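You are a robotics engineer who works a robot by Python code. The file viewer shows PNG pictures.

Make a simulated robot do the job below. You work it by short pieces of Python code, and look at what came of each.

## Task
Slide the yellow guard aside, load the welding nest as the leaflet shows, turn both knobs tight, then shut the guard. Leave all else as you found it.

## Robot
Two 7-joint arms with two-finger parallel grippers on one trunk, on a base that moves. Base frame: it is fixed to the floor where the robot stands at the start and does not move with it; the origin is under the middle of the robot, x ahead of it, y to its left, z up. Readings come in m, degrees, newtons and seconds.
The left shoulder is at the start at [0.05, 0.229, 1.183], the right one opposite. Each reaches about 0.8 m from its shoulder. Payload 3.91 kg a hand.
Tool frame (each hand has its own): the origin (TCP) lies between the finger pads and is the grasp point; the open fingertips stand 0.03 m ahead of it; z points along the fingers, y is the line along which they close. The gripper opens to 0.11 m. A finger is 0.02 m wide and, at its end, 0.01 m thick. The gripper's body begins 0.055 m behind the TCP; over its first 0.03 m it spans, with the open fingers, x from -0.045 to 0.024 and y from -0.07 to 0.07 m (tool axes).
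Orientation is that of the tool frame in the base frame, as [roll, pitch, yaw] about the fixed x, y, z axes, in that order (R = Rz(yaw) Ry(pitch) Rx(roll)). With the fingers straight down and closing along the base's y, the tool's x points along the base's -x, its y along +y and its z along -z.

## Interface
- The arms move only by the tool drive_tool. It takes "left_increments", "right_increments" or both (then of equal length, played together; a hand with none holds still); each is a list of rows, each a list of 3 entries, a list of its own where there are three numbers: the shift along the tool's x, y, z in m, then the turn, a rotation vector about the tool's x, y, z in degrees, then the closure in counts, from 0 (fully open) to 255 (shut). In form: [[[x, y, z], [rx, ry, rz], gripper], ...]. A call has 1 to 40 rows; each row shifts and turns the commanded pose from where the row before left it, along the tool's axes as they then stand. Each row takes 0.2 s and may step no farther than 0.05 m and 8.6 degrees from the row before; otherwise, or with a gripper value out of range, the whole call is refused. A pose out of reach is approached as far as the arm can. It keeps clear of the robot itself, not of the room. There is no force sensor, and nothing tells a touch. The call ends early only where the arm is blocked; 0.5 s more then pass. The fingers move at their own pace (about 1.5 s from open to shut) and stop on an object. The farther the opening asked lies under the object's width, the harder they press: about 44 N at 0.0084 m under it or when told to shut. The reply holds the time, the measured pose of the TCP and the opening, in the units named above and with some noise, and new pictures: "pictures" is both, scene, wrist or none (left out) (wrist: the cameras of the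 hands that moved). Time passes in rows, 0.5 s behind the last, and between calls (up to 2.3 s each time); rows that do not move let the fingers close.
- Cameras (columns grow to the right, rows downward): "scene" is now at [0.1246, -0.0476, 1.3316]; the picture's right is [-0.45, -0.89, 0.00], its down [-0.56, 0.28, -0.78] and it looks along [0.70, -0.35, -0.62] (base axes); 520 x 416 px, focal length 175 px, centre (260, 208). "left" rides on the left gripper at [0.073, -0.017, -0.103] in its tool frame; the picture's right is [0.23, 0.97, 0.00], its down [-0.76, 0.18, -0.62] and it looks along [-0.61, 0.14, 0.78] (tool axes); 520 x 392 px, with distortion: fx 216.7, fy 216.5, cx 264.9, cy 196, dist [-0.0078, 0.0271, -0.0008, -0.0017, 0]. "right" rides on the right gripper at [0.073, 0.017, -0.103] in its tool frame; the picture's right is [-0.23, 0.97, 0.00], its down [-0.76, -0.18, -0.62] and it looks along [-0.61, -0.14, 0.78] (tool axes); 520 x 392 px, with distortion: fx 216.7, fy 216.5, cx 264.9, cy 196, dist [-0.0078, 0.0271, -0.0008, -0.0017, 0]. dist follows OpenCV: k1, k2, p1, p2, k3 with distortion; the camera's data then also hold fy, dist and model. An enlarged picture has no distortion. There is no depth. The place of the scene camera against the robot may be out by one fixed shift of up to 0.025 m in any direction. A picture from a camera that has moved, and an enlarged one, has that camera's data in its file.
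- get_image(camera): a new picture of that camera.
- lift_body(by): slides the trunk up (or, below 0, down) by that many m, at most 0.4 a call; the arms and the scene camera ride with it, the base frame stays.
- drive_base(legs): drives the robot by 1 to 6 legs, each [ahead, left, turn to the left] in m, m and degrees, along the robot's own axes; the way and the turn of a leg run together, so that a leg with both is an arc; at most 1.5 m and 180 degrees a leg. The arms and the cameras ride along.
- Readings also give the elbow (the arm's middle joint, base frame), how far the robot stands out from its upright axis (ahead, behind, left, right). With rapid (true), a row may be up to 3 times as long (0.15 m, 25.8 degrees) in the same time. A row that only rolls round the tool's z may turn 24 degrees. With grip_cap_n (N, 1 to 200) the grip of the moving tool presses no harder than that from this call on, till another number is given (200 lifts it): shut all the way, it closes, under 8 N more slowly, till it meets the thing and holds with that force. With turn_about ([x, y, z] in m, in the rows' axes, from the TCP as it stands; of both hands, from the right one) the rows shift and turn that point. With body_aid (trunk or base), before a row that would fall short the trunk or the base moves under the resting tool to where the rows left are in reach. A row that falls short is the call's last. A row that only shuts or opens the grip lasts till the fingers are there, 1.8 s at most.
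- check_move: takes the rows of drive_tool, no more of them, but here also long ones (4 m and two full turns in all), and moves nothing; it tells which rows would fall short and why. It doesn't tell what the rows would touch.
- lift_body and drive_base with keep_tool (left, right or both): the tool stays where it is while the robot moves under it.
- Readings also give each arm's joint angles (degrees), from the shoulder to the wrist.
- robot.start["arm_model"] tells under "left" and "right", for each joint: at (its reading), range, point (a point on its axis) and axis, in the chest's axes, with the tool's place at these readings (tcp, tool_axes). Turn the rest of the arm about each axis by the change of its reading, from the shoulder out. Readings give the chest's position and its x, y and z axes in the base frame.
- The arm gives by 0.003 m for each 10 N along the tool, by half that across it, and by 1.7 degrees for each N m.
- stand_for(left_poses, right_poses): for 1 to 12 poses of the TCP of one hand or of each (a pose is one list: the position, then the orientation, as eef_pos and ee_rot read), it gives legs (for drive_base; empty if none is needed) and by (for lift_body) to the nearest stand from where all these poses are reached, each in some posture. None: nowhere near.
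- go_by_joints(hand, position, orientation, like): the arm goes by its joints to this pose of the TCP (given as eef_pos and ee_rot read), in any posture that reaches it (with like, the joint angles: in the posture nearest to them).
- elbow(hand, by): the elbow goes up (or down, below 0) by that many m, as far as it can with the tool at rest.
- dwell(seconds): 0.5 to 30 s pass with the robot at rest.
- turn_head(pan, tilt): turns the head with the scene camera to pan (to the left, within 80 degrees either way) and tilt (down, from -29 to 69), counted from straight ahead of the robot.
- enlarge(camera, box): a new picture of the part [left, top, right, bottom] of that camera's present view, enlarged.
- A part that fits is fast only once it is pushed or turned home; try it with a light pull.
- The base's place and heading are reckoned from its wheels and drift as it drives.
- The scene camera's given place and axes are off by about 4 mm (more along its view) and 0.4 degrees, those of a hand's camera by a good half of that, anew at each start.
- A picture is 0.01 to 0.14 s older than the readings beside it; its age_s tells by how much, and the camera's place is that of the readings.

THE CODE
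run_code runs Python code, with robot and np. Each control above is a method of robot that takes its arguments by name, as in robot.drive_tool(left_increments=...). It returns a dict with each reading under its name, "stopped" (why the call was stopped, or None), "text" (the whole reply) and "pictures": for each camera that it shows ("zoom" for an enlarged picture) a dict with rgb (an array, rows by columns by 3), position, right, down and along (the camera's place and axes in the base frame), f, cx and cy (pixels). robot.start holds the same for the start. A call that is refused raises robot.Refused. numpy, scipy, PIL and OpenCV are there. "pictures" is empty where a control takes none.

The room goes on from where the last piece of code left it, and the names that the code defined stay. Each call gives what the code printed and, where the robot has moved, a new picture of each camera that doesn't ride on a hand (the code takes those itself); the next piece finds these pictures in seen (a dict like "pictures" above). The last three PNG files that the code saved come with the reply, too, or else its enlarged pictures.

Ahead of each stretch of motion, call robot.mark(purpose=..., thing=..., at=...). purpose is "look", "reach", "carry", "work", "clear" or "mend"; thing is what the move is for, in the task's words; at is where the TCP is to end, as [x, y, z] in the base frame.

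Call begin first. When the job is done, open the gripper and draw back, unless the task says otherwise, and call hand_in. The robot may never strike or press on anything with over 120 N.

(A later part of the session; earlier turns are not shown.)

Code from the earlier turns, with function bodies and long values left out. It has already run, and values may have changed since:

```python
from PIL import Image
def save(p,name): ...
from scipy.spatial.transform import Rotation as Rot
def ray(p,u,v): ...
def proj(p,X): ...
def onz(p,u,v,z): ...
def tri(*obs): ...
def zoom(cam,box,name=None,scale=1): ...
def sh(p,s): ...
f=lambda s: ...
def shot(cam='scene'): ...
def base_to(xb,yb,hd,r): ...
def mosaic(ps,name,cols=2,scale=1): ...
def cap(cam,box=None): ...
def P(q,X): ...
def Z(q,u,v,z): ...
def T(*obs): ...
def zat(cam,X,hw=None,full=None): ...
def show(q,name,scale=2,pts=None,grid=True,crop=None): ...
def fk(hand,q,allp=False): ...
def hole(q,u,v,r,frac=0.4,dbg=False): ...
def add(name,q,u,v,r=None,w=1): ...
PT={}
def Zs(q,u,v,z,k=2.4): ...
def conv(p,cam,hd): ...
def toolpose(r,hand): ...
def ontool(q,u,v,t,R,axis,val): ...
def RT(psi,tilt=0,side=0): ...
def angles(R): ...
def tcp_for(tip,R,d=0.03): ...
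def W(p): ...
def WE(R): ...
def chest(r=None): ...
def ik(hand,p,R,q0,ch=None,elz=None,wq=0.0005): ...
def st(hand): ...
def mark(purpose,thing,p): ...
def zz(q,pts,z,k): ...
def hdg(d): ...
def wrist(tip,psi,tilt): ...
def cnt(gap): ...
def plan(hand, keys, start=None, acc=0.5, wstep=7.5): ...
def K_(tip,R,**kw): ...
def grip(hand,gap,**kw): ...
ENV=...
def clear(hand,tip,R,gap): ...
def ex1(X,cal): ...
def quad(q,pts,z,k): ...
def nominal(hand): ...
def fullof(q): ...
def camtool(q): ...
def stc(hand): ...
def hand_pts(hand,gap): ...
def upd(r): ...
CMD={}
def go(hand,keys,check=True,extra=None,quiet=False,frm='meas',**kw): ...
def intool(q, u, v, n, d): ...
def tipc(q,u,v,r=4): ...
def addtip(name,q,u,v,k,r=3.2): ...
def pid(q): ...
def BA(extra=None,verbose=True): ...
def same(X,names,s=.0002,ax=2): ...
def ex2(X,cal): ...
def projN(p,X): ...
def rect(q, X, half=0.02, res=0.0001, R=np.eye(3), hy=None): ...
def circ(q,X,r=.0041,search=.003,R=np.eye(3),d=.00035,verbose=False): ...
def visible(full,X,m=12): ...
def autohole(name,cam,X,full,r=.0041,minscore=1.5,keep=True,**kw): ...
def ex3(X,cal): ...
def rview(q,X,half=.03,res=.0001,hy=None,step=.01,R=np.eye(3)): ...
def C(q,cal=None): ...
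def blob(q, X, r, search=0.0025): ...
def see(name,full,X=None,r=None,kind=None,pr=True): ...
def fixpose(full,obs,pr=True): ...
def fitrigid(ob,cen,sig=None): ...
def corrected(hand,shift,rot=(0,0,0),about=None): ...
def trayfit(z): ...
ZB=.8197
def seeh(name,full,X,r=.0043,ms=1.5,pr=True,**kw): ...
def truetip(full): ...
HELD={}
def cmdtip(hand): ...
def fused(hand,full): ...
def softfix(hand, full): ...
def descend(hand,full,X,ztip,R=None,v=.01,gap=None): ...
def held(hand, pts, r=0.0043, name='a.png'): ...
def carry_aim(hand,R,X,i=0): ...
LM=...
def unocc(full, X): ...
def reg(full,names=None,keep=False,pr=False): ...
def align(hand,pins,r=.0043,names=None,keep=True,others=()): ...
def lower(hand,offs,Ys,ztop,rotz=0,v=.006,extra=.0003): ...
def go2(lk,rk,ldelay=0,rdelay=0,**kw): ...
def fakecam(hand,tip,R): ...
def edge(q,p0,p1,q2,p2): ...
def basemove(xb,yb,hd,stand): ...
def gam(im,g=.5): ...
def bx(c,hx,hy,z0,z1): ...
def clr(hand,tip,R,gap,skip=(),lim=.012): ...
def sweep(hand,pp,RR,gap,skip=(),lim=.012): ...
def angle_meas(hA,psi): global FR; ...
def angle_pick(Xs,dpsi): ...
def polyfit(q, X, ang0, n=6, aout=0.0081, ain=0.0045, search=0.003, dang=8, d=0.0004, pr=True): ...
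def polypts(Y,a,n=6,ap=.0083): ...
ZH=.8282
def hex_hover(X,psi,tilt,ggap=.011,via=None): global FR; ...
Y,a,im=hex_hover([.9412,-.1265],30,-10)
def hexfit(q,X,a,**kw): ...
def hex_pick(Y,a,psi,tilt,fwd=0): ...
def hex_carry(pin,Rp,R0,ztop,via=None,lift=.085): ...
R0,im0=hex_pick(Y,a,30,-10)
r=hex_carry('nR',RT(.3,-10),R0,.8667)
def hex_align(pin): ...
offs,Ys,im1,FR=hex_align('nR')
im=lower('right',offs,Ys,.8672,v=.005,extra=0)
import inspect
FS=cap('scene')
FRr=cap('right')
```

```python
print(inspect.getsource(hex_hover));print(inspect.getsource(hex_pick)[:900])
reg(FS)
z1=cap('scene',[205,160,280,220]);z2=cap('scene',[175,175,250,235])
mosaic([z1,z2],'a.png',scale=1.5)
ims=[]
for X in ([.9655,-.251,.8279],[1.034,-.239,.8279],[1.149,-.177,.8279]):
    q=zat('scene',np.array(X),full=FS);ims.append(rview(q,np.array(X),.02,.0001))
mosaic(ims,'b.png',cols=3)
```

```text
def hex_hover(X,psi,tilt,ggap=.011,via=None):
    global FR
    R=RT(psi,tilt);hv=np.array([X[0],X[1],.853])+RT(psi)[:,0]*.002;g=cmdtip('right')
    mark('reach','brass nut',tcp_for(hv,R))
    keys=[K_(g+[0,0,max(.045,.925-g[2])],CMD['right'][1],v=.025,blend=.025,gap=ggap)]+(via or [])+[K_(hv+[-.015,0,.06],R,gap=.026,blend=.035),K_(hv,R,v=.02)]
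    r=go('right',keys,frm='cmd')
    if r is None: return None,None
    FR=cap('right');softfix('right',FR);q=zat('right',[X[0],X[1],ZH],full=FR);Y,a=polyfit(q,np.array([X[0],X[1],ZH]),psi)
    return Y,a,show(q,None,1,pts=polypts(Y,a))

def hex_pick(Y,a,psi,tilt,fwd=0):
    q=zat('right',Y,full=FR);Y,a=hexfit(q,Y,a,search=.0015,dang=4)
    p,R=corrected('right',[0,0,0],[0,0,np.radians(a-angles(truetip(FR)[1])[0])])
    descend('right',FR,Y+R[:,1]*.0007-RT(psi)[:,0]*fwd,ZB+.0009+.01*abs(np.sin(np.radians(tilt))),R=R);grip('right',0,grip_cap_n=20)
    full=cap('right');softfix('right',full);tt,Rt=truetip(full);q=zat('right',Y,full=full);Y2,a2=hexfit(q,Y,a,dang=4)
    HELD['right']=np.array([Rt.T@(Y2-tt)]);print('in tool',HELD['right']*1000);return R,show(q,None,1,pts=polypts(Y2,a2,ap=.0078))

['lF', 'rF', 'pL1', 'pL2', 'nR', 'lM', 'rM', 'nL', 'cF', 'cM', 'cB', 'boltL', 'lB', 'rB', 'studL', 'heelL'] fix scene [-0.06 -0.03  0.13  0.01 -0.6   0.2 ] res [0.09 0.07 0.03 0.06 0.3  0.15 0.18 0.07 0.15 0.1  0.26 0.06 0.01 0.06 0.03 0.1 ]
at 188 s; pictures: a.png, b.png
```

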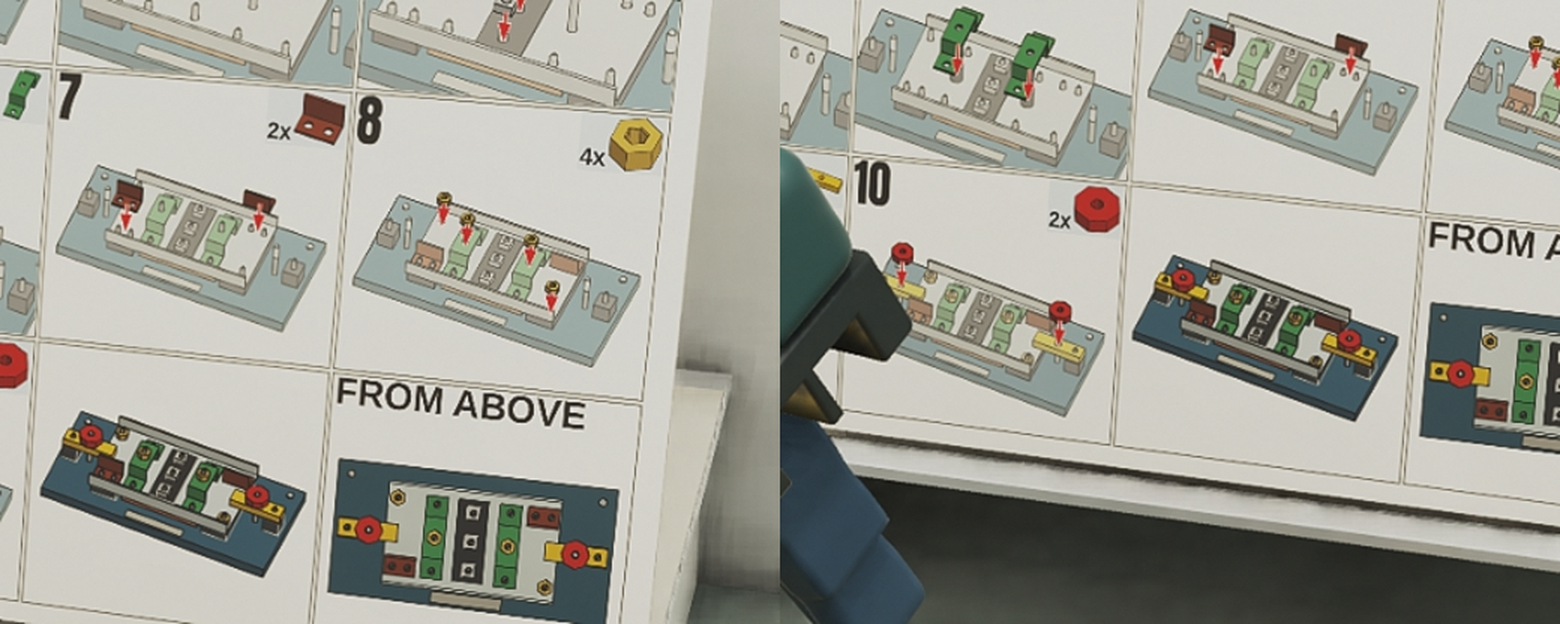

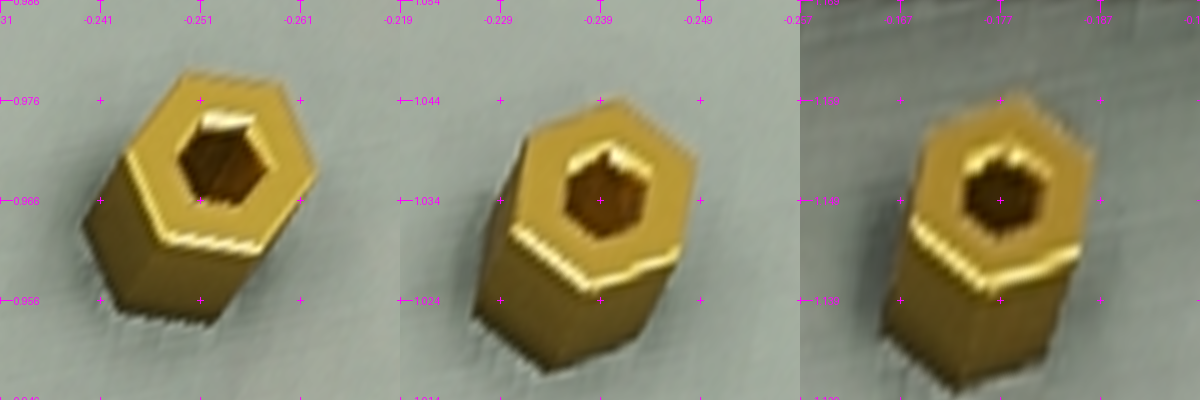

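```python
def hex_hover(X,psi,tilt,ggap=.025,via=None,up=None):
    global FR
    R=RT(psi,tilt);hv=np.array([X[0],X[1],.853])+RT(psi)[:,0]*.002;g=cmdtip('right')
    mark('reach','brass nut',tcp_for(hv,R))
    up=np.array([0,0,max(.045,.925-g[2])]) if up is None else np.array(up)
    keys=[K_(g+up,CMD['right'][1],v=.025,blend=.025,gap=ggap)]+(via or [])+[K_(hv+[-.015,0,.06],R,gap=.026,blend=.035),K_(hv,R,v=.02)]
    r=go('right',keys,frm='cmd')
    if r is None: return None,None,None
    FR=cap('right');softfix('right',FR);q=zat('right',[X[0],X[1],ZH],full=FR);Y,a=polyfit(q,np.array([X[0],X[1],ZH]),psi)
    return Y,a,show(q,None,1,pts=polypts(Y,a))
X=np.array([.9695,-.2532,ZH]);q=zat('scene',X,full=FS);Y4,a4=hexfit(q,X,24);print(Y4,a4,ZH)
g=cmdtip('right');print(g)
mark('clear','brass nut',tcp_for(g+[.008,0,.055],CMD['right'][1]));grip('right',.025)
Y,a,im=hex_hover(Y4,a4,0,up=[.008,0,.06])
if Y is not None: mosaic([im,FR],'a.png')
```

```text
poly [-0.07  0.05] corner at 22.6 s 3.4
[ 0.9694 -0.2532  0.8282] 22.628713492304087 0.8282
[ 0.6975 -0.1723  0.8592]
right tip [ 0.6973 -0.1707  0.8614] psi,tilt,side [ 0.1 -9.9 -0.1] gap 0.025 q [66.3, 61.2, -90.9, 138.9, 76.2, -84.7, 89.5] elbow [ 0.72  -0.469  1.114] stopped None
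13 rows; aim [ 0.9676 -0.2539  0.853 ]
right tip [ 0.9674 -0.2521  0.8543] psi,tilt,side [22.3 -0.   0. ] gap 0.0256 q [72.9, 56.2, -85.1, 89.1, 80.7, -80.6, 22.6] elbow [ 0.743 -0.447  1.126] stopped None
   by camera [ 0.9665 -0.2528  0.8538] [22.38 -0.19  0.2 ]
  poly [-0.64  1.04] corner at 22.7 s 5.2
at 191 s; pictures: scene, a.png
```

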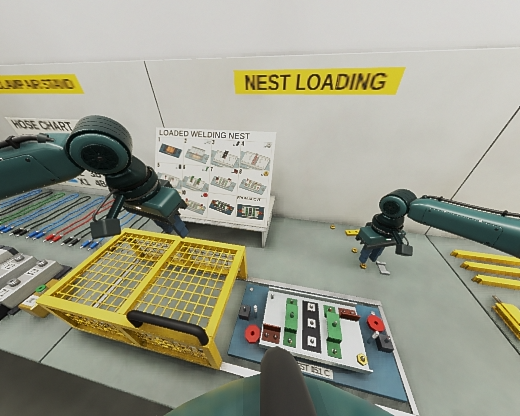

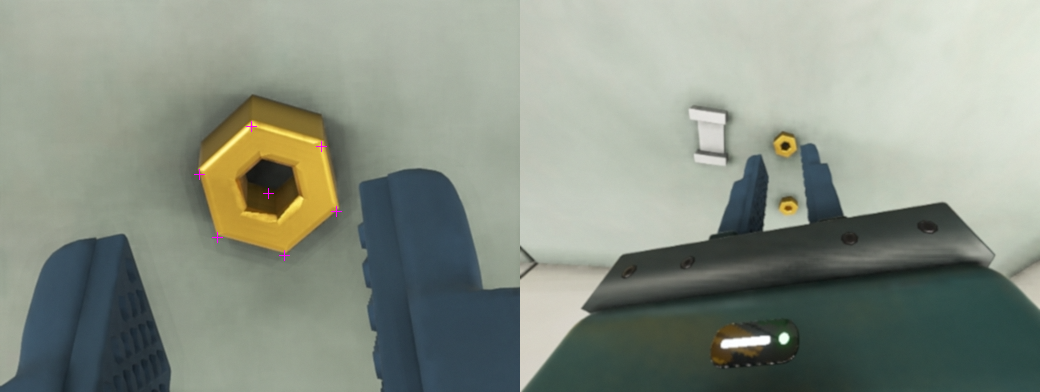

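```python
R0,im0=hex_pick(Y,a,a,0);mosaic([im0],'a.png',cols=1)
for tl in (0,-5):
    Rp=RT(.3,tl);hv=carry_aim('right',Rp,[*PT['rM'][:2],PT['rM'][2]+.0145]);print(tl,hv,np.linalg.norm(hv+[0,0,.02]-Rp[:,2]*.22-[.5175,-.242,1.182]))
```

```text
poly [ 0.18 -0.29] corner at 22.7 s 3.3
4 rows; aim [ 0.9692 -0.2529  0.8198]
right tip [ 0.9697 -0.2518  0.8208] psi,tilt,side [22.8 -0.  -0.1] gap 0.0256 q [69.5, 54.5, -85.8, 86.1, 78.9, -76.8, 21.2] elbow [ 0.748 -0.442  1.113] stopped None
   by camera [ 0.969  -0.2522  0.8211] [22.89 -0.22  0.11]
right tip [ 0.9698 -0.2518  0.8209] psi,tilt,side [22.9 -0.  -0.1] gap 0.0187 q [69.5, 54.5, -85.8, 86.1, 78.9, -76.8, 21.2] elbow [ 0.748 -0.442  1.113] stopped None
  poly [ 1.35 -0.93] corner at 21.1 s 2.7
in tool [[-0.3909 -1.428  -7.3974]]
0 [ 0.7404 -0.1188  0.9062] 0.25712580850609995
-5 [ 0.7397 -0.1188  0.9063] 0.2734892015622463
at 194 s; pictures: scene, a.png
```

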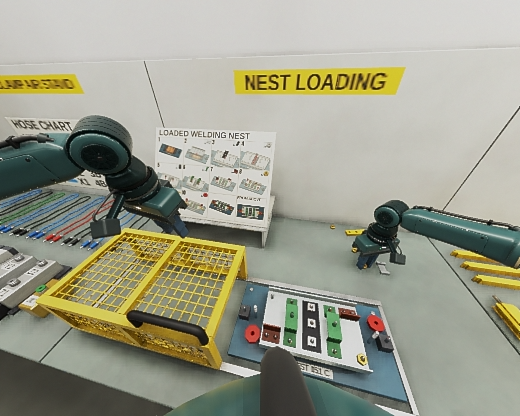

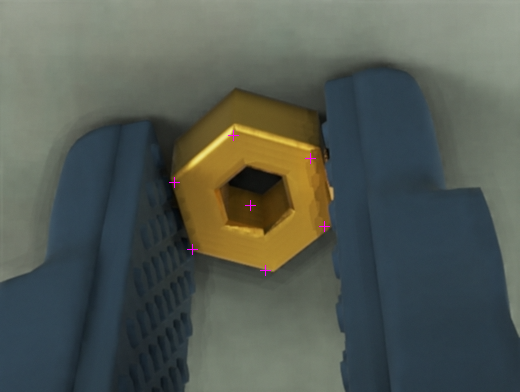

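```python
full=cap('right');softfix('right',full);tt,Rt=truetip(full);Xg=tt+Rt@HELD['right'][0];q=zat('right',Xg,full=full)
outs=[]
for ao,ai in((.0078,.0047),(.0081,.0045),(.0082,None),(.0080,.0043)):
    Y2,a2=polyfit(q,Xg,22,aout=ao,ain=ai,d=.0003,dang=4);print(ao,ai,Rt.T@(Y2-tt)*1000);outs.append(Y2)
im=rview(q,Xg,.014,.00003,step=.002,R=Rot.from_euler('z',22.8,degrees=True).as_matrix());Image.fromarray(im).save('a.png')
```

```text
poly [-0.    0.02] corner at 21.1 s 2.8
0.0078 0.0047 [-0.3939 -1.4095 -7.3974]
  poly [-0.2   0.54] corner at 22.2 s 3.9
0.0081 0.0045 [-0.4213 -0.8492 -7.3965]
  poly [-0.23  0.53] corner at 21.7 s 4.8
0.0082 None [-0.3849 -0.8516 -7.3964]
  poly [-0.29  0.68] corner at 21.5 s 4.1
0.008 0.0043 [-0.3905 -0.6904 -7.3961]
at 194 s; pictures: a.png
```

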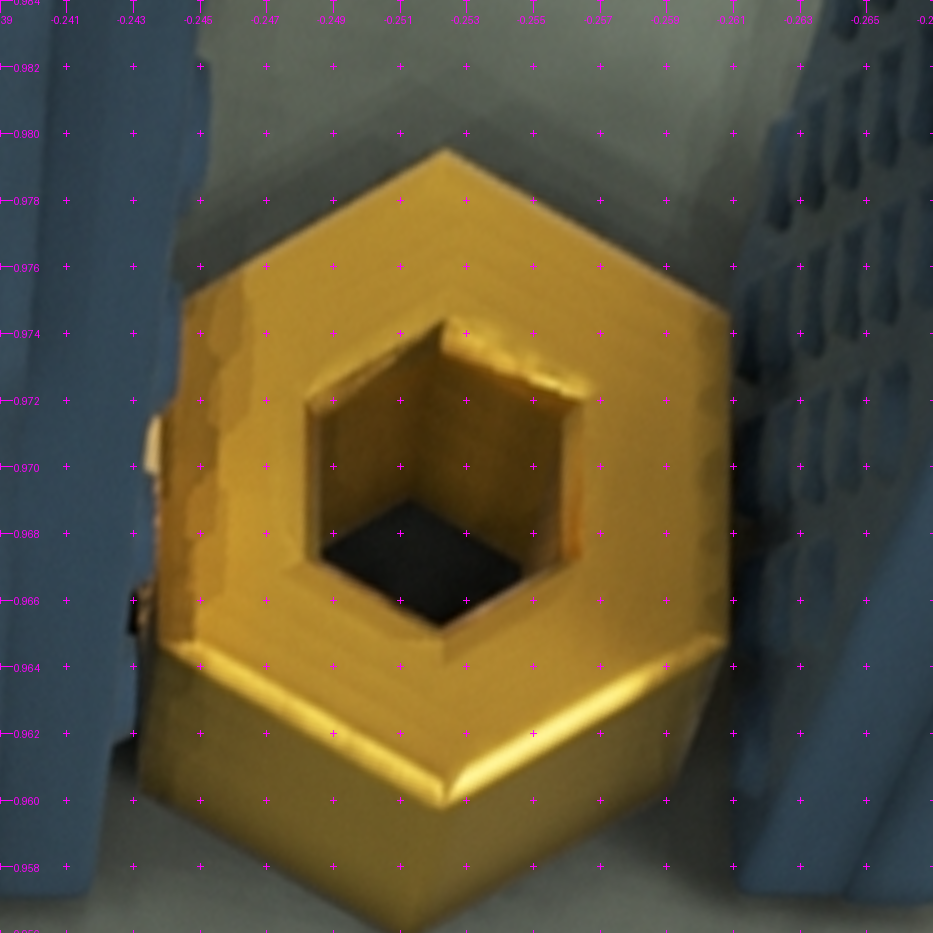

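```python
HELD['right']=np.array([[-.00028,-.00078,-.0074]])
def hexfit(q,X,a,**kw): return polyfit(q,np.array(X,float),a,aout=.0083,ain=None,d=.0003,**kw)
r=hex_carry('rM',RT(.3,0),R0,.8908,lift=.10)
if r:
    offs,Ys,im1,FR=hex_align('rM');FS=cap('scene');reg(FS);mosaic([im1,show(zat('scene',PT['rM'],full=FS),None,1,pts=[PT['rM'],Ys[0]])],'a.png')
```

```text
{'slvR': 0.004, 'hatR': 0.001}
13 rows; aim [ 0.7405 -0.1195  0.9062]
right tip [ 0.7411 -0.116   0.9067] psi,tilt,side [ 0.5 -0.1 -0.1] gap 0.0187 q [74.7, 48.9, -87.2, 136.6, 76.8, -91.4, 98.4] elbow [ 0.766 -0.416  1.122] stopped None
   by camera [ 0.7415 -0.1168  0.9063] [ 0.53 -0.19 -0.1 ]
['lF', 'rF', 'pL1', 'pL2', 'nR', 'lM', 'nL', 'cF', 'cM', 'cB', 'boltL', 'lB', 'rB', 'studR', 'heelR'] fix right [-0.6  -0.75 -0.39  1.74 -0.6  -0.39] res [0.11 0.06 0.09 0.08 0.08 0.14 0.11 0.08 0.22 0.34 0.12 0.08 0.09 0.13 0.18]
true tip [ 0.741  -0.1173  0.9059] [ 0.51 -0.15 -0.  ] aim [ 0.7405 -0.1195  0.9062]
   rM offset mm [0.53 2.16] top z 0.9133
['lF', 'rF', 'pL1', 'pL2', 'nR', 'lM', 'nL', 'cF', 'cM', 'cB', 'boltL', 'lB', 'studL', 'studR', 'heelL', 'heelR'] fix scene [ 0.03 -0.2  -0.04  0.5  -0.6  -0.08] res [0.04 0.03 0.04 0.04 0.08 0.15 0.07 0.03 0.18 0.35 0.06 0.01 0.05 0.16 0.01 0.12]
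at 197 s; pictures: scene, a.png
```

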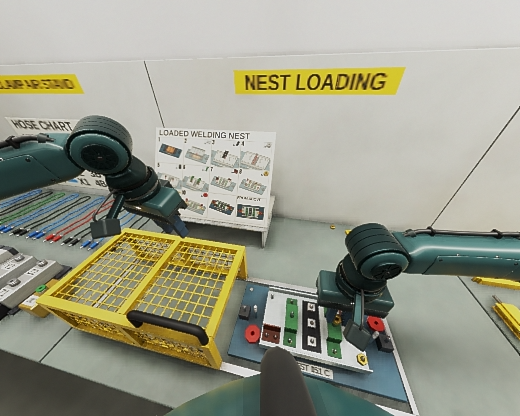

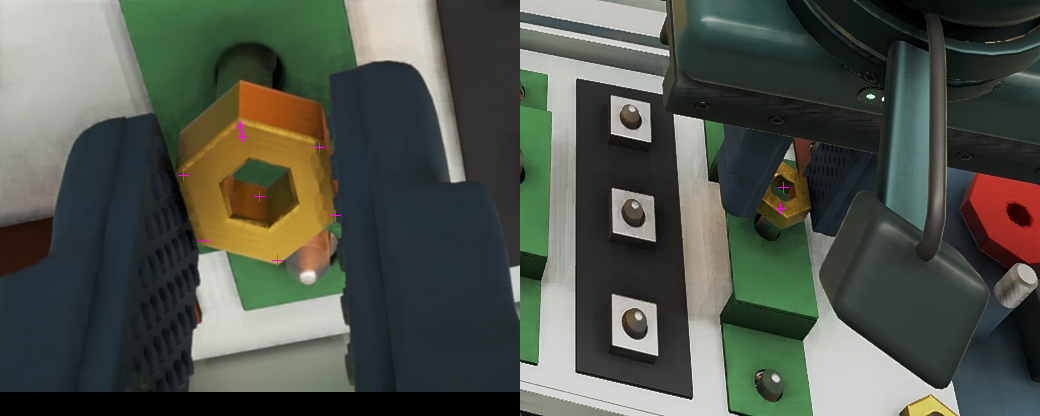

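```python
im2=lower('right',offs,Ys,.8912,v=.005,extra=0);FS=cap('scene');reg(FS);mosaic([im2,show(zat('scene',PT['rM'],full=FS),None,1,pts=[PT['rM']])],'a.png')
```

```text
5 rows; aim [ 0.7399 -0.1216  0.8841]
right tip [ 0.7407 -0.1201  0.8865] psi,tilt,side [-0.   0.2  0.1] gap 0.0187 q [72.0, 49.7, -89.2, 136.2, 72.5, -89.4, 98.1] elbow [ 0.764 -0.421  1.115] stopped None
   by camera [ 0.7407 -0.119   0.8848] [-0.01  0.08  0.22]
['lF', 'rF', 'pL2', 'nR', 'lM', 'rM', 'nL', 'cF', 'cM', 'cB', 'boltL', 'lB', 'studR', 'heelR'] fix right [-0.28 -0.99  0.8   0.68 -0.66  0.18] res [0.09 0.06 0.06 0.07 0.09 0.29 0.07 0.06 0.26 0.35 0.03 0.09 0.15 0.26]
top now [[ 0.7408 -0.1207  0.8931]] wanted 0.8912
['lF', 'rF', 'pL1', 'pL2', 'nR', 'lM', 'rM', 'nL', 'cF', 'cM', 'cB', 'boltL', 'lB', 'studL', 'studR', 'heelL', 'heelR'] fix scene [ 0.02 -0.18 -0.05  0.54 -0.55 -0.1 ] res [0.02 0.   0.03 0.04 0.11 0.13 0.08 0.04 0.04 0.14 0.31 0.07 0.01 0.05 0.15 0.01 0.12]
at 198 s; pictures: scene, a.png
```

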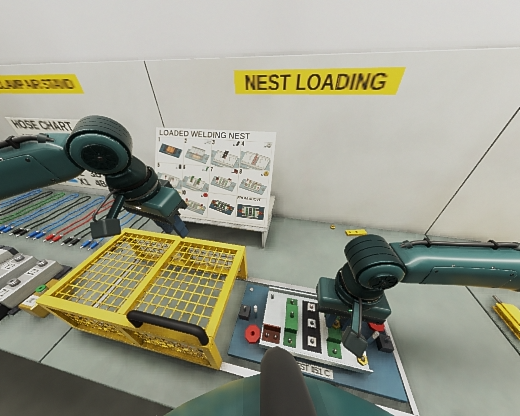

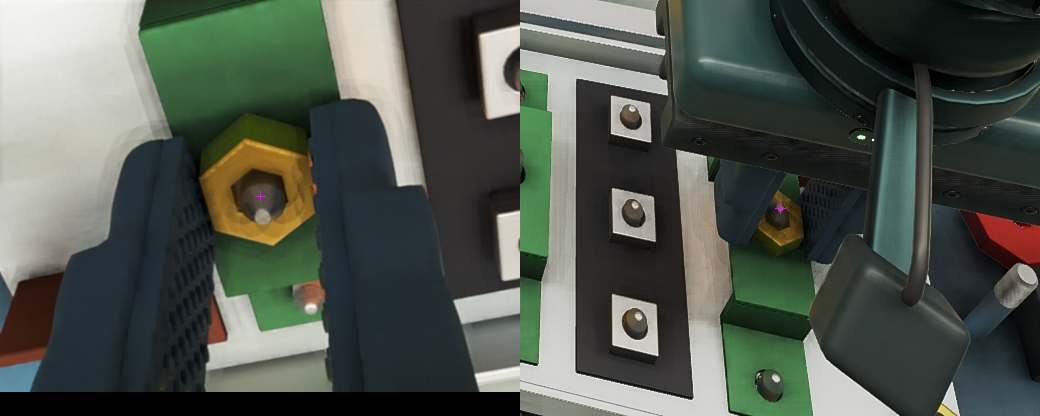

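```python
X=np.array([1.0345,-.2395,ZH]);q=zat('scene',X,full=FS);Y2_,a2_=hexfit(q,X,-8.5);print(Y2_,a2_)
g=cmdtip('right')
mark('clear','brass nut',tcp_for(g+[0,0,.045],CMD['right'][1]));grip('right',.025)
Y,a,im=hex_hover(Y2_,a2_,5,up=[.004,0,.05])
if Y is not None:
    FS=cap('scene');reg(FS);mosaic([im,show(zat('scene',PT['rM'],full=FS),None,1,pts=polypts(np.array([*PT['rM'][:2],.8914]),0,ap=.0083))],'a.png')
```

```text
poly [-2.89 -1.43] corner at 0.1 s 0.5
[ 1.0316 -0.2409  0.8282] 0.06218369514681399
right tip [ 0.7392 -0.1213  0.8846] psi,tilt,side [-0.   0.1  0.1] gap 0.0248 q [71.8, 49.9, -89.3, 136.4, 72.2, -89.3, 98.1] elbow [ 0.76  -0.421  1.113] stopped None
13 rows; aim [ 1.0296 -0.2409  0.853 ]
right tip [ 1.029  -0.2414  0.8545] psi,tilt,side [-0.   4.7 -0.1] gap 0.0256 q [73.4, 48.3, -83.7, 75.8, 77.8, -77.7, 39.8] elbow [ 0.767 -0.411  1.121] stopped None
   by camera [ 1.0291 -0.2403  0.8536] [0.07 4.65 0.16]
  poly [1.91 2.17] corner at -8.8 s 5.6
['lF', 'rF', 'pL1', 'pL2', 'nR', 'lM', 'rM', 'nL', 'cF', 'cM', 'cB', 'boltL', 'pR1', 'pR2', 'lB', 'rB', 'studL', 'studR', 'heelL', 'heelR'] fix scene [-0.06 -0.15  0.06  0.25 -0.69  0.01] res [0.06 0.1  0.09 0.03 0.01 0.08 0.08 0.03 0.1  0.19 0.33 0.07 0.02 0.04 0.03 0.02 0.07 0.24 0.03 0.08]
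at 201 s; pictures: scene, a.png
```

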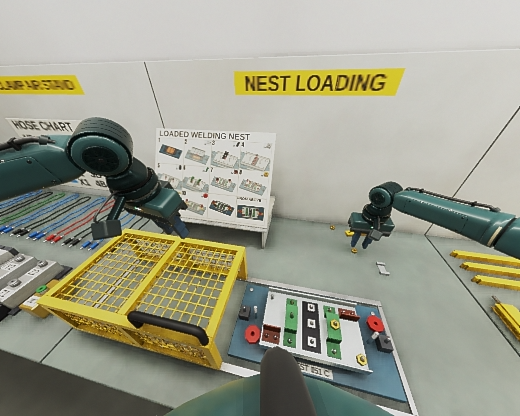

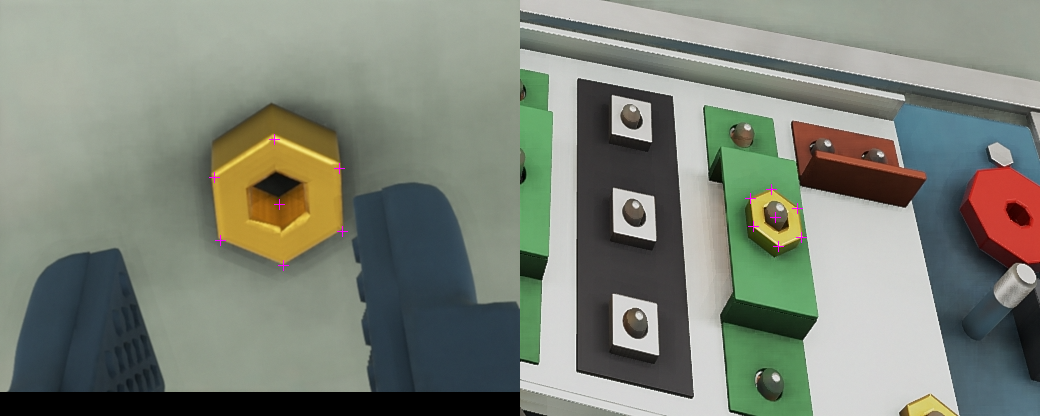

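```python
R0,im0=hex_pick(Y,a,a,5)
def inhand_view(name='a.png',half=.014,extra=()):
    full=cap('right');softfix('right',full);tt,Rt=truetip(full);Xg=tt+Rt@HELD['right'][0];q=zat('right',Xg,full=full)
    im=rview(q,Xg,half,half/300,step=.002,R=Rot.from_euler('z',angles(Rt)[0],degrees=True).as_matrix());mosaic([im]+list(extra),name);return im
_=inhand_view(extra=[im0])
```

```text
poly [ 0.04 -0.05] corner at -8.6 s 5.6
5 rows; aim [ 1.0341 -0.2381  0.8206]
right tip [ 1.0344 -0.2377  0.8215] psi,tilt,side [-8.4  4.7  0.1] gap 0.0256 q [70.1, 45.4, -83.8, 71.4, 75.7, -74.8, 47.4] elbow [ 0.772 -0.401  1.105] stopped None
   by camera [ 1.0342 -0.2382  0.8206] [-8.52  4.67  0.19]
right tip [ 1.0344 -0.2378  0.8214] psi,tilt,side [-8.7  4.7 -0.1] gap 0.0188 q [70.1, 45.3, -83.8, 71.4, 75.6, -74.8, 47.7] elbow [ 0.772 -0.399  1.106] stopped None
  poly [ 0.84 -0.27] corner at -8.0 s 4.4
in tool [[-0.4742 -0.9966 -7.153 ]]
at 204 s; pictures: scene, a.png
```

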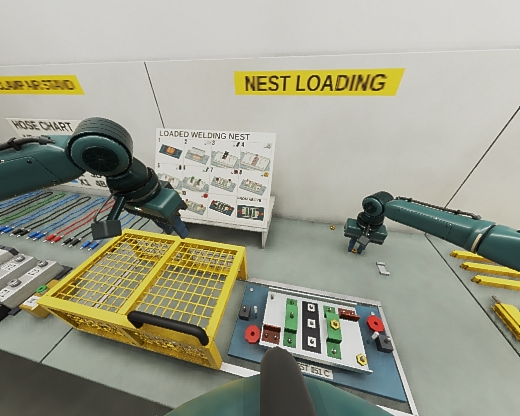

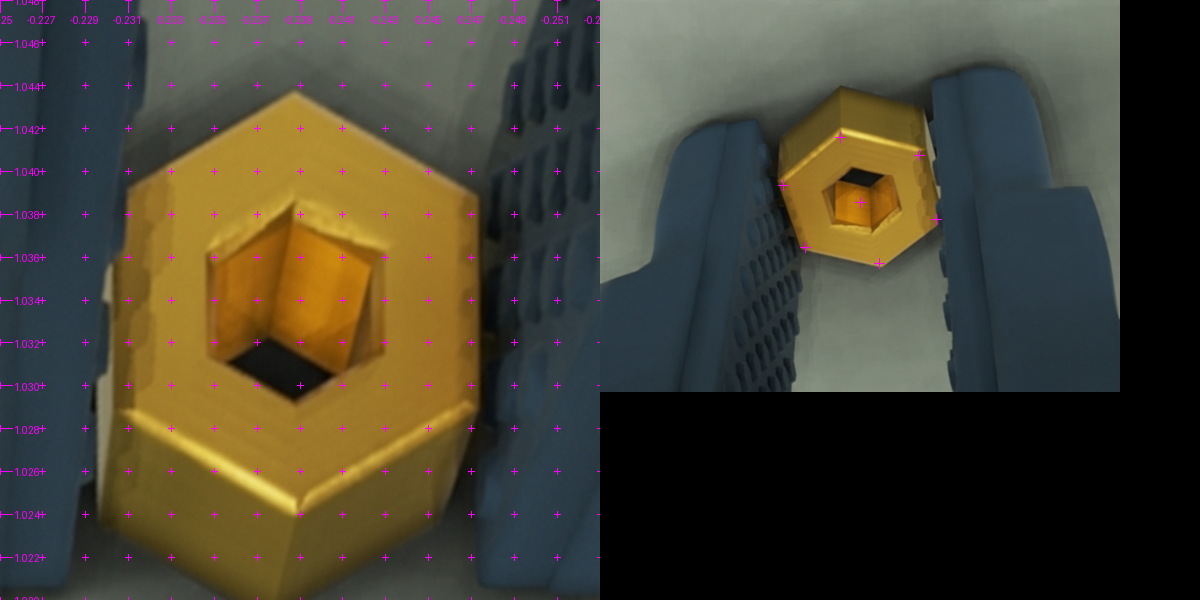

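```python
HELD['right']+=np.array([[.0001,.0002,0]])
r=hex_carry('lM',RT(.3,5),R0,.8912,lift=.10)
if r:
    offs,Ys,im1,FR=hex_align('lM');FS=cap('scene');reg(FS);mosaic([im1,show(zat('scene',PT['lM'],full=FS),None,1,pts=[PT['lM'],Ys[0]])],'a.png')
```

```text
{'slvL': 0.004, 'hatL': 0.001}
15 rows; aim [ 0.7405 -0.0252  0.9065]
right tip [ 0.7401 -0.0231  0.908 ] psi,tilt,side [-0.   5.   0.1] gap 0.0188 q [76.0, 27.5, -88.6, 127.9, 72.3, -95.3, 111.2] elbow [ 0.813 -0.31   1.115] stopped None
   by camera [ 0.7412 -0.0232  0.9066] [-0.13  4.93  0.32]
['lF', 'rF', 'pL1', 'pL2', 'nR', 'rM', 'nL', 'cF', 'cM', 'boltL', 'pR2', 'lB', 'rB', 'studL', 'studR', 'heelL', 'heelR'] fix right [-1.04 -0.01  0.67 -0.45  0.57  1.06] res [0.08 0.12 0.07 0.06 0.1  0.17 0.12 0.09 0.25 0.11 0.14 0.36 0.12 0.02 0.15 0.04 0.14]
true tip [ 0.7401 -0.0231  0.9072] [-0.07  4.9   0.29] aim [ 0.7405 -0.0252  0.9065]
   lM offset mm [-0.46  2.04] top z 0.9144
['rF', 'pL1', 'nR', 'rM', 'cF', 'cM', 'boltL', 'pR1', 'pR2', 'rB', 'studL', 'studR', 'heelL', 'heelR'] fix scene [ 0.07 -0.09 -0.01  0.25 -0.61 -0.08] res [0.05 0.04 0.06 0.09 0.07 0.14 0.08 0.08 0.05 0.06 0.03 0.15 0.05 0.01]
at 207 s; pictures: scene, a.png
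```

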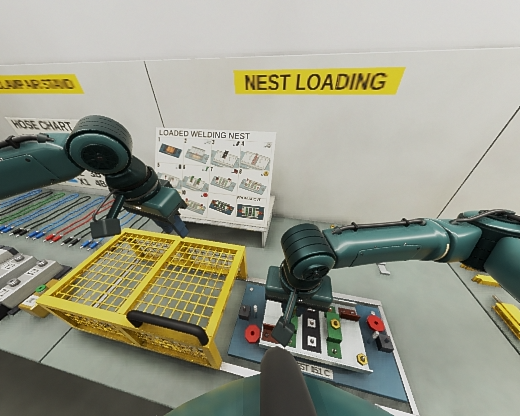

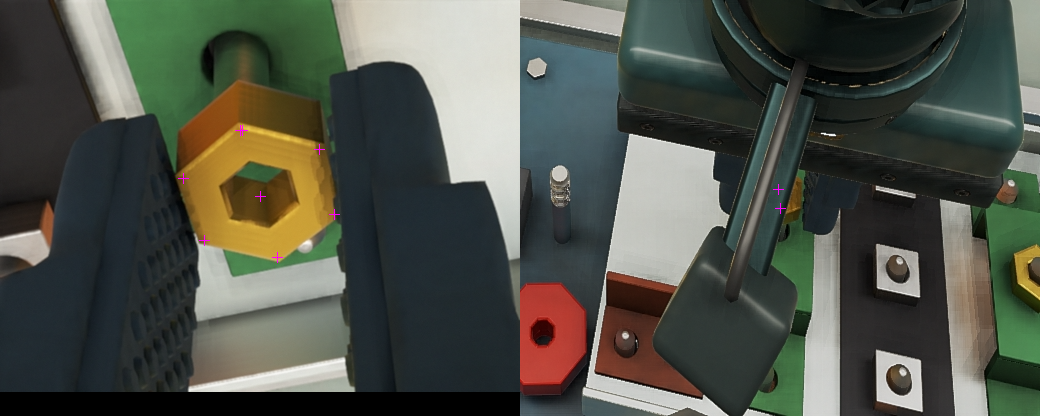

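```python
im2=lower('right',offs,Ys,.8920,v=.005,extra=0);FS=cap('scene');reg(FS)
X=np.array([1.149,-.1773,ZH]);q=zat('scene',X,full=FS);Y1_,a1_=hexfit(q,X,-9);print(Y1_,a1_)
mosaic([im2,show(q,None,1,pts=polypts(Y1_,a1_))],'a.png')
for tl in (18,20,22,24):
    R=RT(-9.3,tl);print(tl,clr('right',np.array([1.149,-.177,.8245]),R,.026,lim=.03),np.linalg.norm(np.array([1.149,-.177,.8245])-R[:,2]*.22-[.5175,-.242,1.182]))
    R=RT(.3,tl);print('   place',clr('right',np.array([*PT['nL'][:2],.862]),R,.025,lim=.02))
```

```text
5 rows; aim [ 0.741  -0.0273  0.8842]
right tip [ 0.7417 -0.0264  0.8848] psi,tilt,side [-0.   5.   0.1] gap 0.0188 q [73.6, 28.3, -91.0, 127.1, 68.4, -93.3, 110.2] elbow [ 0.805 -0.314  1.103] stopped None
   by camera [ 0.7416 -0.0249  0.8851] [-0.04  4.92  0.17]
['lF', 'rF', 'pL1', 'pL2', 'nR', 'lM', 'rM', 'nL', 'cF', 'cM', 'boltL', 'pR2', 'rB', 'studL', 'studR', 'heelL', 'heelR'] fix right [-0.39 -1.2  -0.87  1.61  0.02 -0.26] res [0.03 0.1  0.07 0.05 0.1  0.35 0.41 0.16 0.16 0.27 0.1  0.3  0.02 0.05 0.15 0.16 0.06]
top now [[ 0.7409 -0.0268  0.8914]] wanted 0.892
['rF', 'pL1', 'nR', 'rM', 'cF', 'cM', 'boltL', 'pR1', 'pR2', 'rB', 'studL', 'studR', 'heelL', 'heelR'] fix scene [ 0.03 -0.13 -0.02  0.32 -0.56 -0.04] res [0.05 0.04 0.06 0.11 0.07 0.13 0.08 0.13 0.14 0.67 0.07 0.13 0.06 0.06]
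  poly [-1.09  0.39] corner at -9.5 s 3.1
[ 1.1479 -0.1769  0.8282] -9.452732330188155
18 {'wall': 0.009} 0.5884859367731049
   place {'flB': 0.007, 'tray': 0.001, 'nL': 0.009, 'hatL': 0.008, 'hatLf': 0.011}
20 {'wall': 0.013} 0.5824139904296475
   place {'flB': 0.007, 'tray': 0.0, 'nL': 0.009, 'hatL': 0.008, 'hatLf': 0.011}
22 {'wall': 0.015} 0.5765317328647324
   place {'flB': 0.008, 'tray': 0.0, 'nL': 0.009, 'studL': 0.018, 'hatL': 0.008, 'hatLf': 0.011}
24 {'wall': 0.015} 0.5708523029333421
   place {'flB': 0.008, 'tray': -0.0, 'nL': 0.009, 'studL': 0.017, 'hatL': 0.008, 'hatLf': 0.011}
at 208 s; pictures: scene, a.png
```

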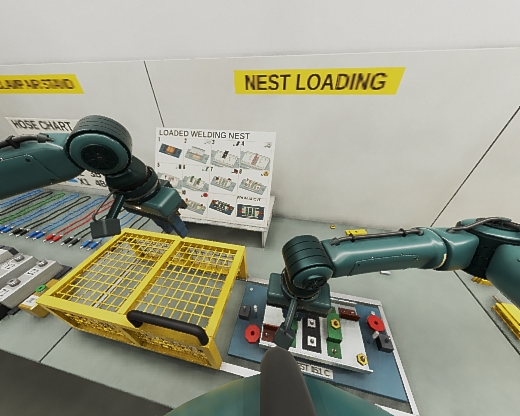

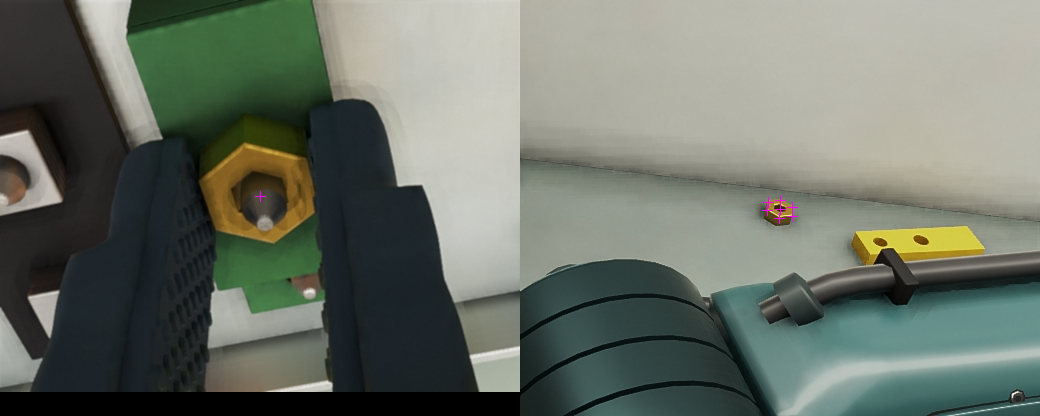

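```python
g=cmdtip('right')
mark('clear','brass nut',tcp_for(g+[0,0,.045],CMD['right'][1]));grip('right',.025)
Y,a,im=hex_hover(Y1_,a1_,22,up=[0,0,.05])
if Y is not None:
    FS=cap('scene');reg(FS);mosaic([im,show(zat('scene',PT['lM'],full=FS),None,1,pts=polypts(np.array([*PT['lM'][:2],.8914]),0,ap=.0083)),FR],'a.png')
```

```text
right tip [ 0.7417 -0.0264  0.8848] psi,tilt,side [-0.   5.   0.1] gap 0.0245 q [73.6, 28.3, -91.0, 127.1, 68.4, -93.3, 110.2] elbow [ 0.805 -0.314  1.103] stopped None
16 rows; aim [ 1.1459 -0.1766  0.853 ]
right tip [ 1.1469 -0.1779  0.8538] psi,tilt,side [-9.6 21.9  0. ] gap 0.0259 q [74.4, 28.4, -83.7, 51.0, 63.5, -65.2, 48.9] elbow [ 0.809 -0.314  1.113] stopped None
   by camera [ 1.1452 -0.1763  0.8537] [-9.55 21.93  0.22]
  poly [0.83 0.36] corner at -9.4 s 5.3
['lF', 'rF', 'pL1', 'pL2', 'nR', 'lM', 'rM', 'nL', 'cF', 'cM', 'cB', 'boltL', 'pR1', 'pR2', 'lB', 'rB', 'studL', 'studR', 'heelL', 'heelR'] fix scene [-0.1  -0.13  0.04  0.28 -0.81  0.05] res [0.03 0.1  0.07 0.04 0.03 0.15 0.06 0.06 0.07 0.2  0.32 0.05 0.02 0.06 0.05 0.01 0.03 0.24 0.02 0.04]
at 213 s; pictures: scene, a.png
```

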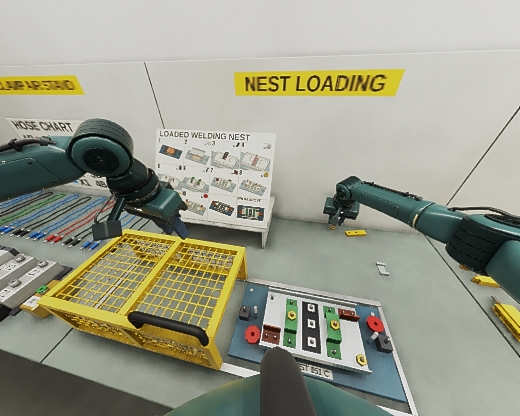

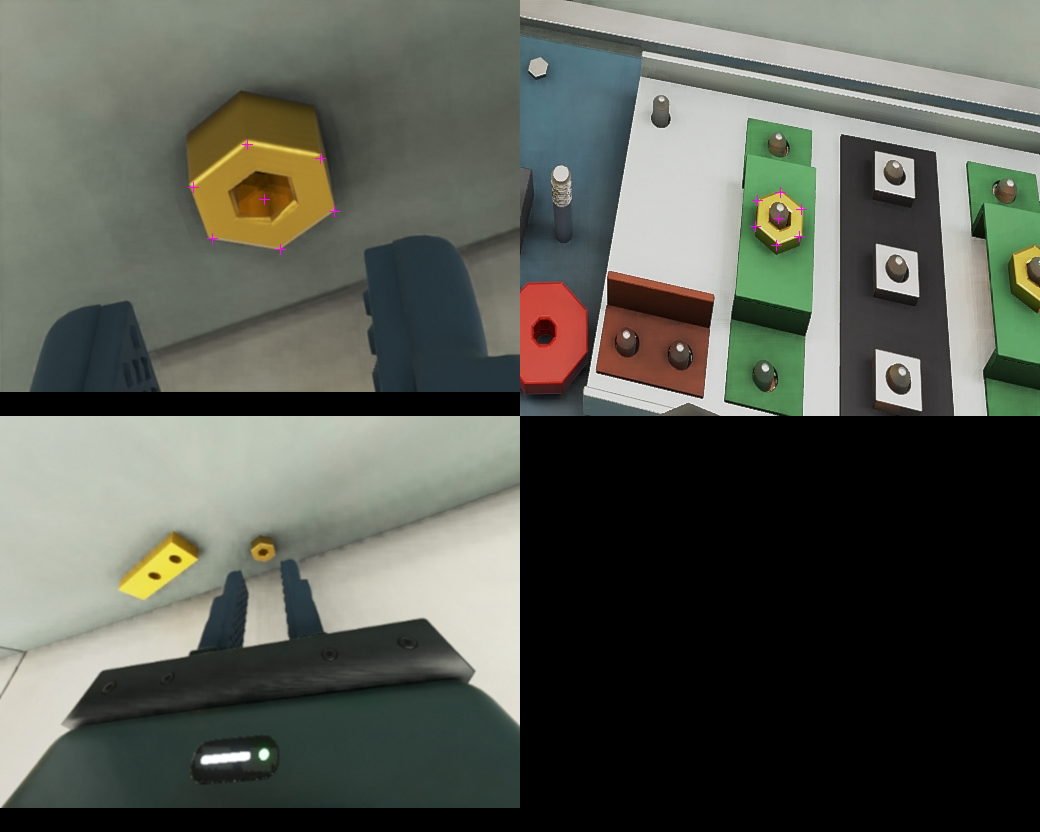

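```python
SB=[]
for X in ([1.1227,-.2368,.8305],[1.130,-.264,.8305]):
    o1=seeh('sB',FR,np.array(X),r=.0043,ms=0);o2=seeh('sB',FS,np.array(X),r=.0043,ms=0);SB.append((o1,o2))
qSB=zat('right',np.array([1.13,-.264,.8305]),90,FR);imSB=rview(qSB,np.array([1.13,-.264,.8305]),.05,.00015)
R0,im0=hex_pick(Y,a,a,22,fwd=.003)
_=inhand_view(extra=[im0]);Image.fromarray(imSB).save('b.png')
```

```text
sB right [-0.06 -0.73] s 9.9 r 4.5
  sB scene [ 1.4  -1.03] s 10.3 r 4.4
  sB right [ 0.2  -0.81] s 5.6 r 4.5
  sB scene [ 1.52 -0.88] s 8.9 r 4.5
  poly [ 0.06 -0.04] corner at -9.2 s 5.7
3 rows; aim [ 1.1518 -0.176   0.8237]
right tip [ 1.1527 -0.175   0.8246] psi,tilt,side [-9.1 21.8  0.1] gap 0.0259 q [73.3, 25.3, -86.5, 44.7, 65.8, -60.7, 46.6] elbow [ 0.809 -0.299  1.101] stopped None
   by camera [ 1.1509 -0.1751  0.8247] [-9.16 21.8   0.22]
right tip [ 1.1527 -0.1752  0.8245] psi,tilt,side [-9.1 21.8  0.1] gap 0.0186 q [73.3, 25.3, -86.5, 44.7, 65.8, -60.7, 46.6] elbow [ 0.809 -0.299  1.101] stopped None
  poly [0.47 0.48] corner at -8.3 s 3.2
in tool [[ 0.8279 -1.0941 -4.4712]]
at 215 s; pictures: scene, a.png, b.png
```

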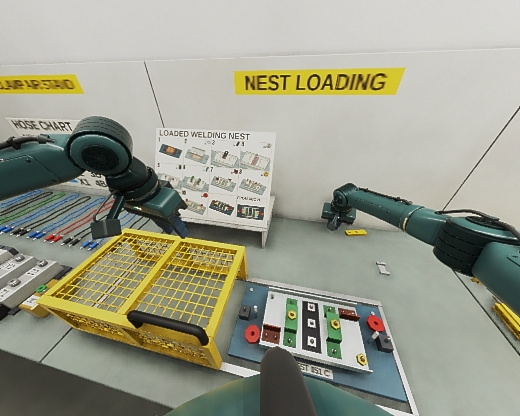

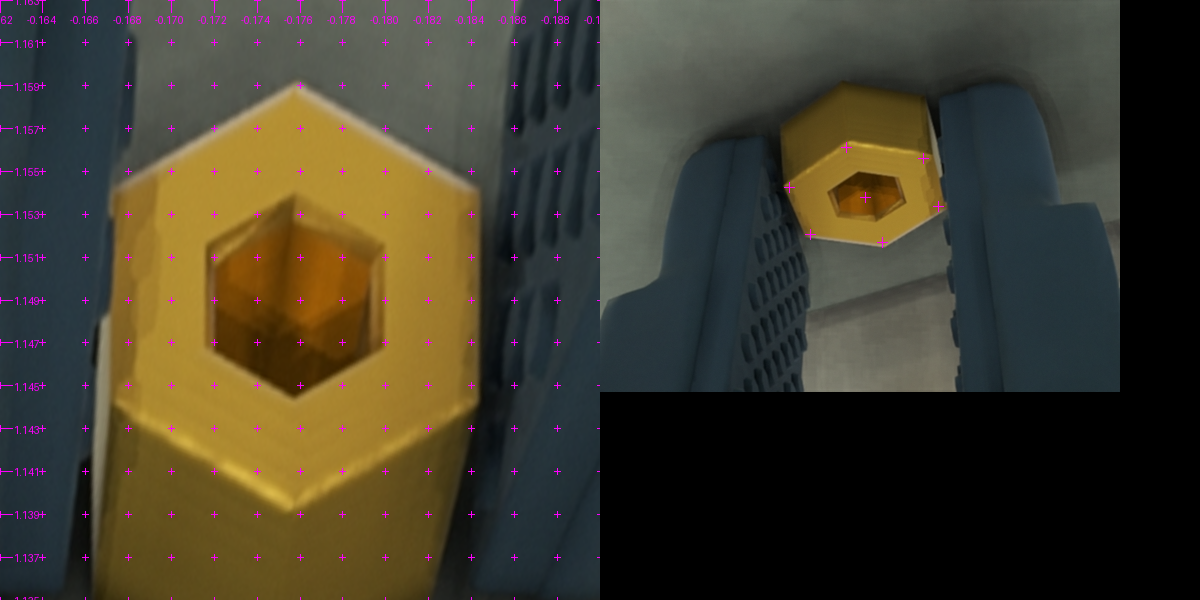

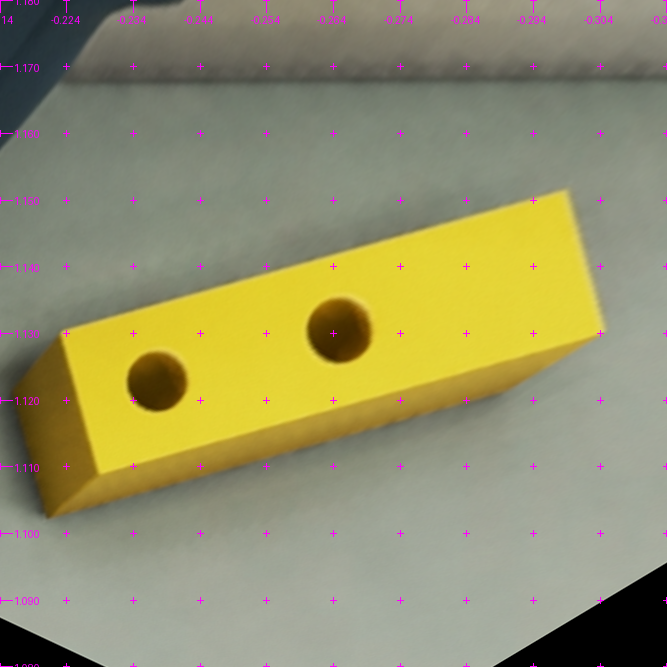

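```python
HELD['right']+=np.array([[-.00013,.0002,0]])
r=hex_carry('nL',RT(.3,22),R0,.8672,lift=.09)
if r:
    offs,Ys,im1,FR=hex_align('nL');FS=cap('scene');reg(FS);mosaic([im1,show(zat('scene',PT['nL'],full=FS),None,1,pts=[PT['nL'],Ys[0]])],'a.png')
```

```text
{'flB': 0.005, 'tray': 0.001}
17 rows; aim [0.7875 0.0261 0.8857]
right tip [0.7867 0.0266 0.8861] psi,tilt,side [ 0.1 22.1  0.1] gap 0.0186 q [74.3, 16.8, -94.9, 119.7, 52.1, -98.6, 113.8] elbow [ 0.818 -0.254  1.099] stopped None
   by camera [0.7881 0.0278 0.8861] [ 0.07 21.96  0.19]
['lF', 'lM', 'cM', 'cB', 'boltL', 'lB', 'rB', 'studL', 'heelL'] fix right [-0.33 -0.73 -0.4  -0.17 -0.24  0.07] res [0.23 0.29 0.16 0.26 0.08 0.04 0.07 0.07 0.15]
true tip [0.7878 0.027  0.8857] [ 0.07 21.98  0.18] aim [0.7875 0.0261 0.8857]
   nL offset mm [0.32 0.96] top z 0.8896
['lF', 'rF', 'pL1', 'pL2', 'nR', 'lM', 'rM', 'cF', 'cM', 'cB', 'pR1', 'pR2', 'rB', 'studR', 'heelL', 'heelR'] fix scene [-0.04  0.04 -0.04  0.09 -0.73 -0.19] res [0.06 0.05 0.02 0.02 0.04 0.17 0.12 0.09 0.12 0.26 0.07 0.07 0.03 0.17 0.04 0.04]
at 219 s; pictures: scene, a.png
```

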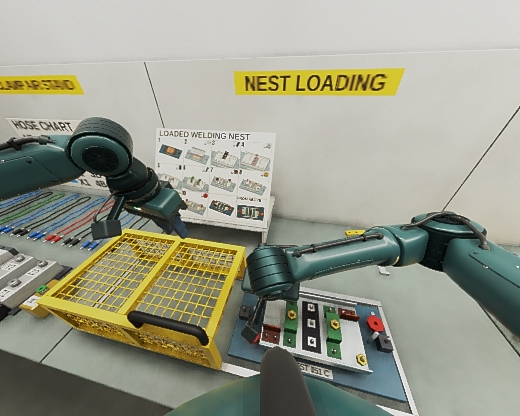

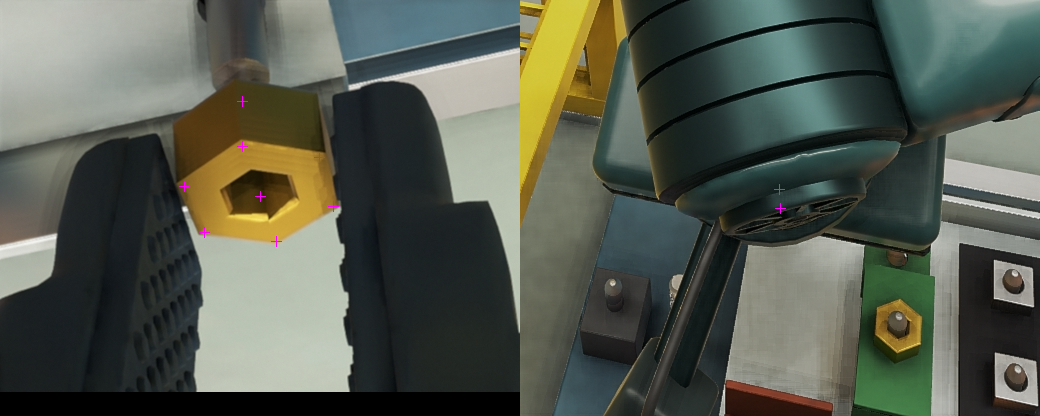

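```python
FL=cap('left');print(visible(FL,PT['nL']),P(FL,PT['nL']))
try:
    reg(FL)
except Exception as e: print(e)
mosaic([FL,show(zat('left',PT['nL'],full=FL),None,1,pts=[PT['nL'],Ys[0]])],'a.png')
```

```text
True [54.2393 19.783 ]
['boltL'] fix left [-0.23 -0.08 -0.05 -0.06  0.27 -0.17] res [0.02]
at 219 s; pictures: a.png
```

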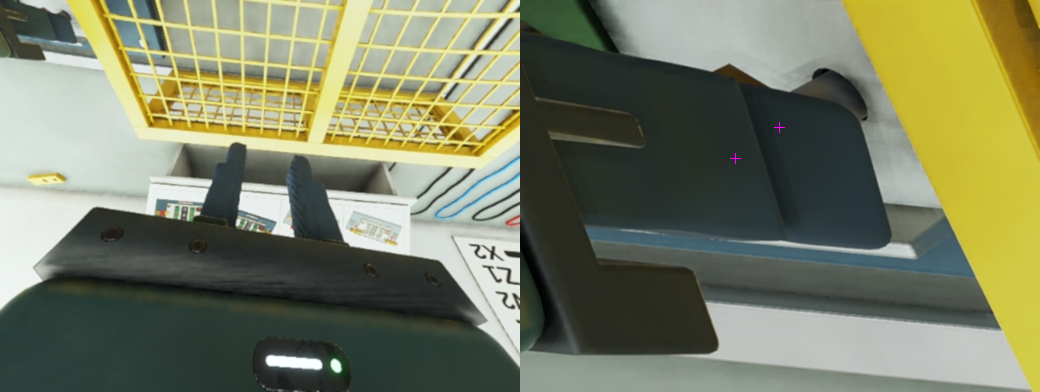

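```python
im2=lower('right',offs,Ys,.8678,v=.005,extra=0);mosaic([im2],'a.png',cols=1)
```

```text
5 rows; aim [0.7872 0.0251 0.8639]
right tip [0.7878 0.0273 0.8647] psi,tilt,side [ 0.1 22.2  0.1] gap 0.0186 q [72.1, 16.9, -97.1, 118.4, 48.8, -96.7, 113.8] elbow [ 0.816 -0.255  1.091] stopped None
   by camera [0.788  0.0272 0.8643] [-0.02 22.19  0.3 ]
['lF', 'pL2', 'lM', 'nL', 'cM', 'boltL', 'lB', 'rB', 'studL', 'heelL'] fix right [ 0.24 -1.   -0.45 -0.61  0.41  0.04] res [0.08 0.09 0.2  0.21 0.25 0.17 0.43 0.34 0.1  0.22]
top now [[0.7858 0.0253 0.8677]] wanted 0.8678
at 220 s; pictures: scene, a.png
```

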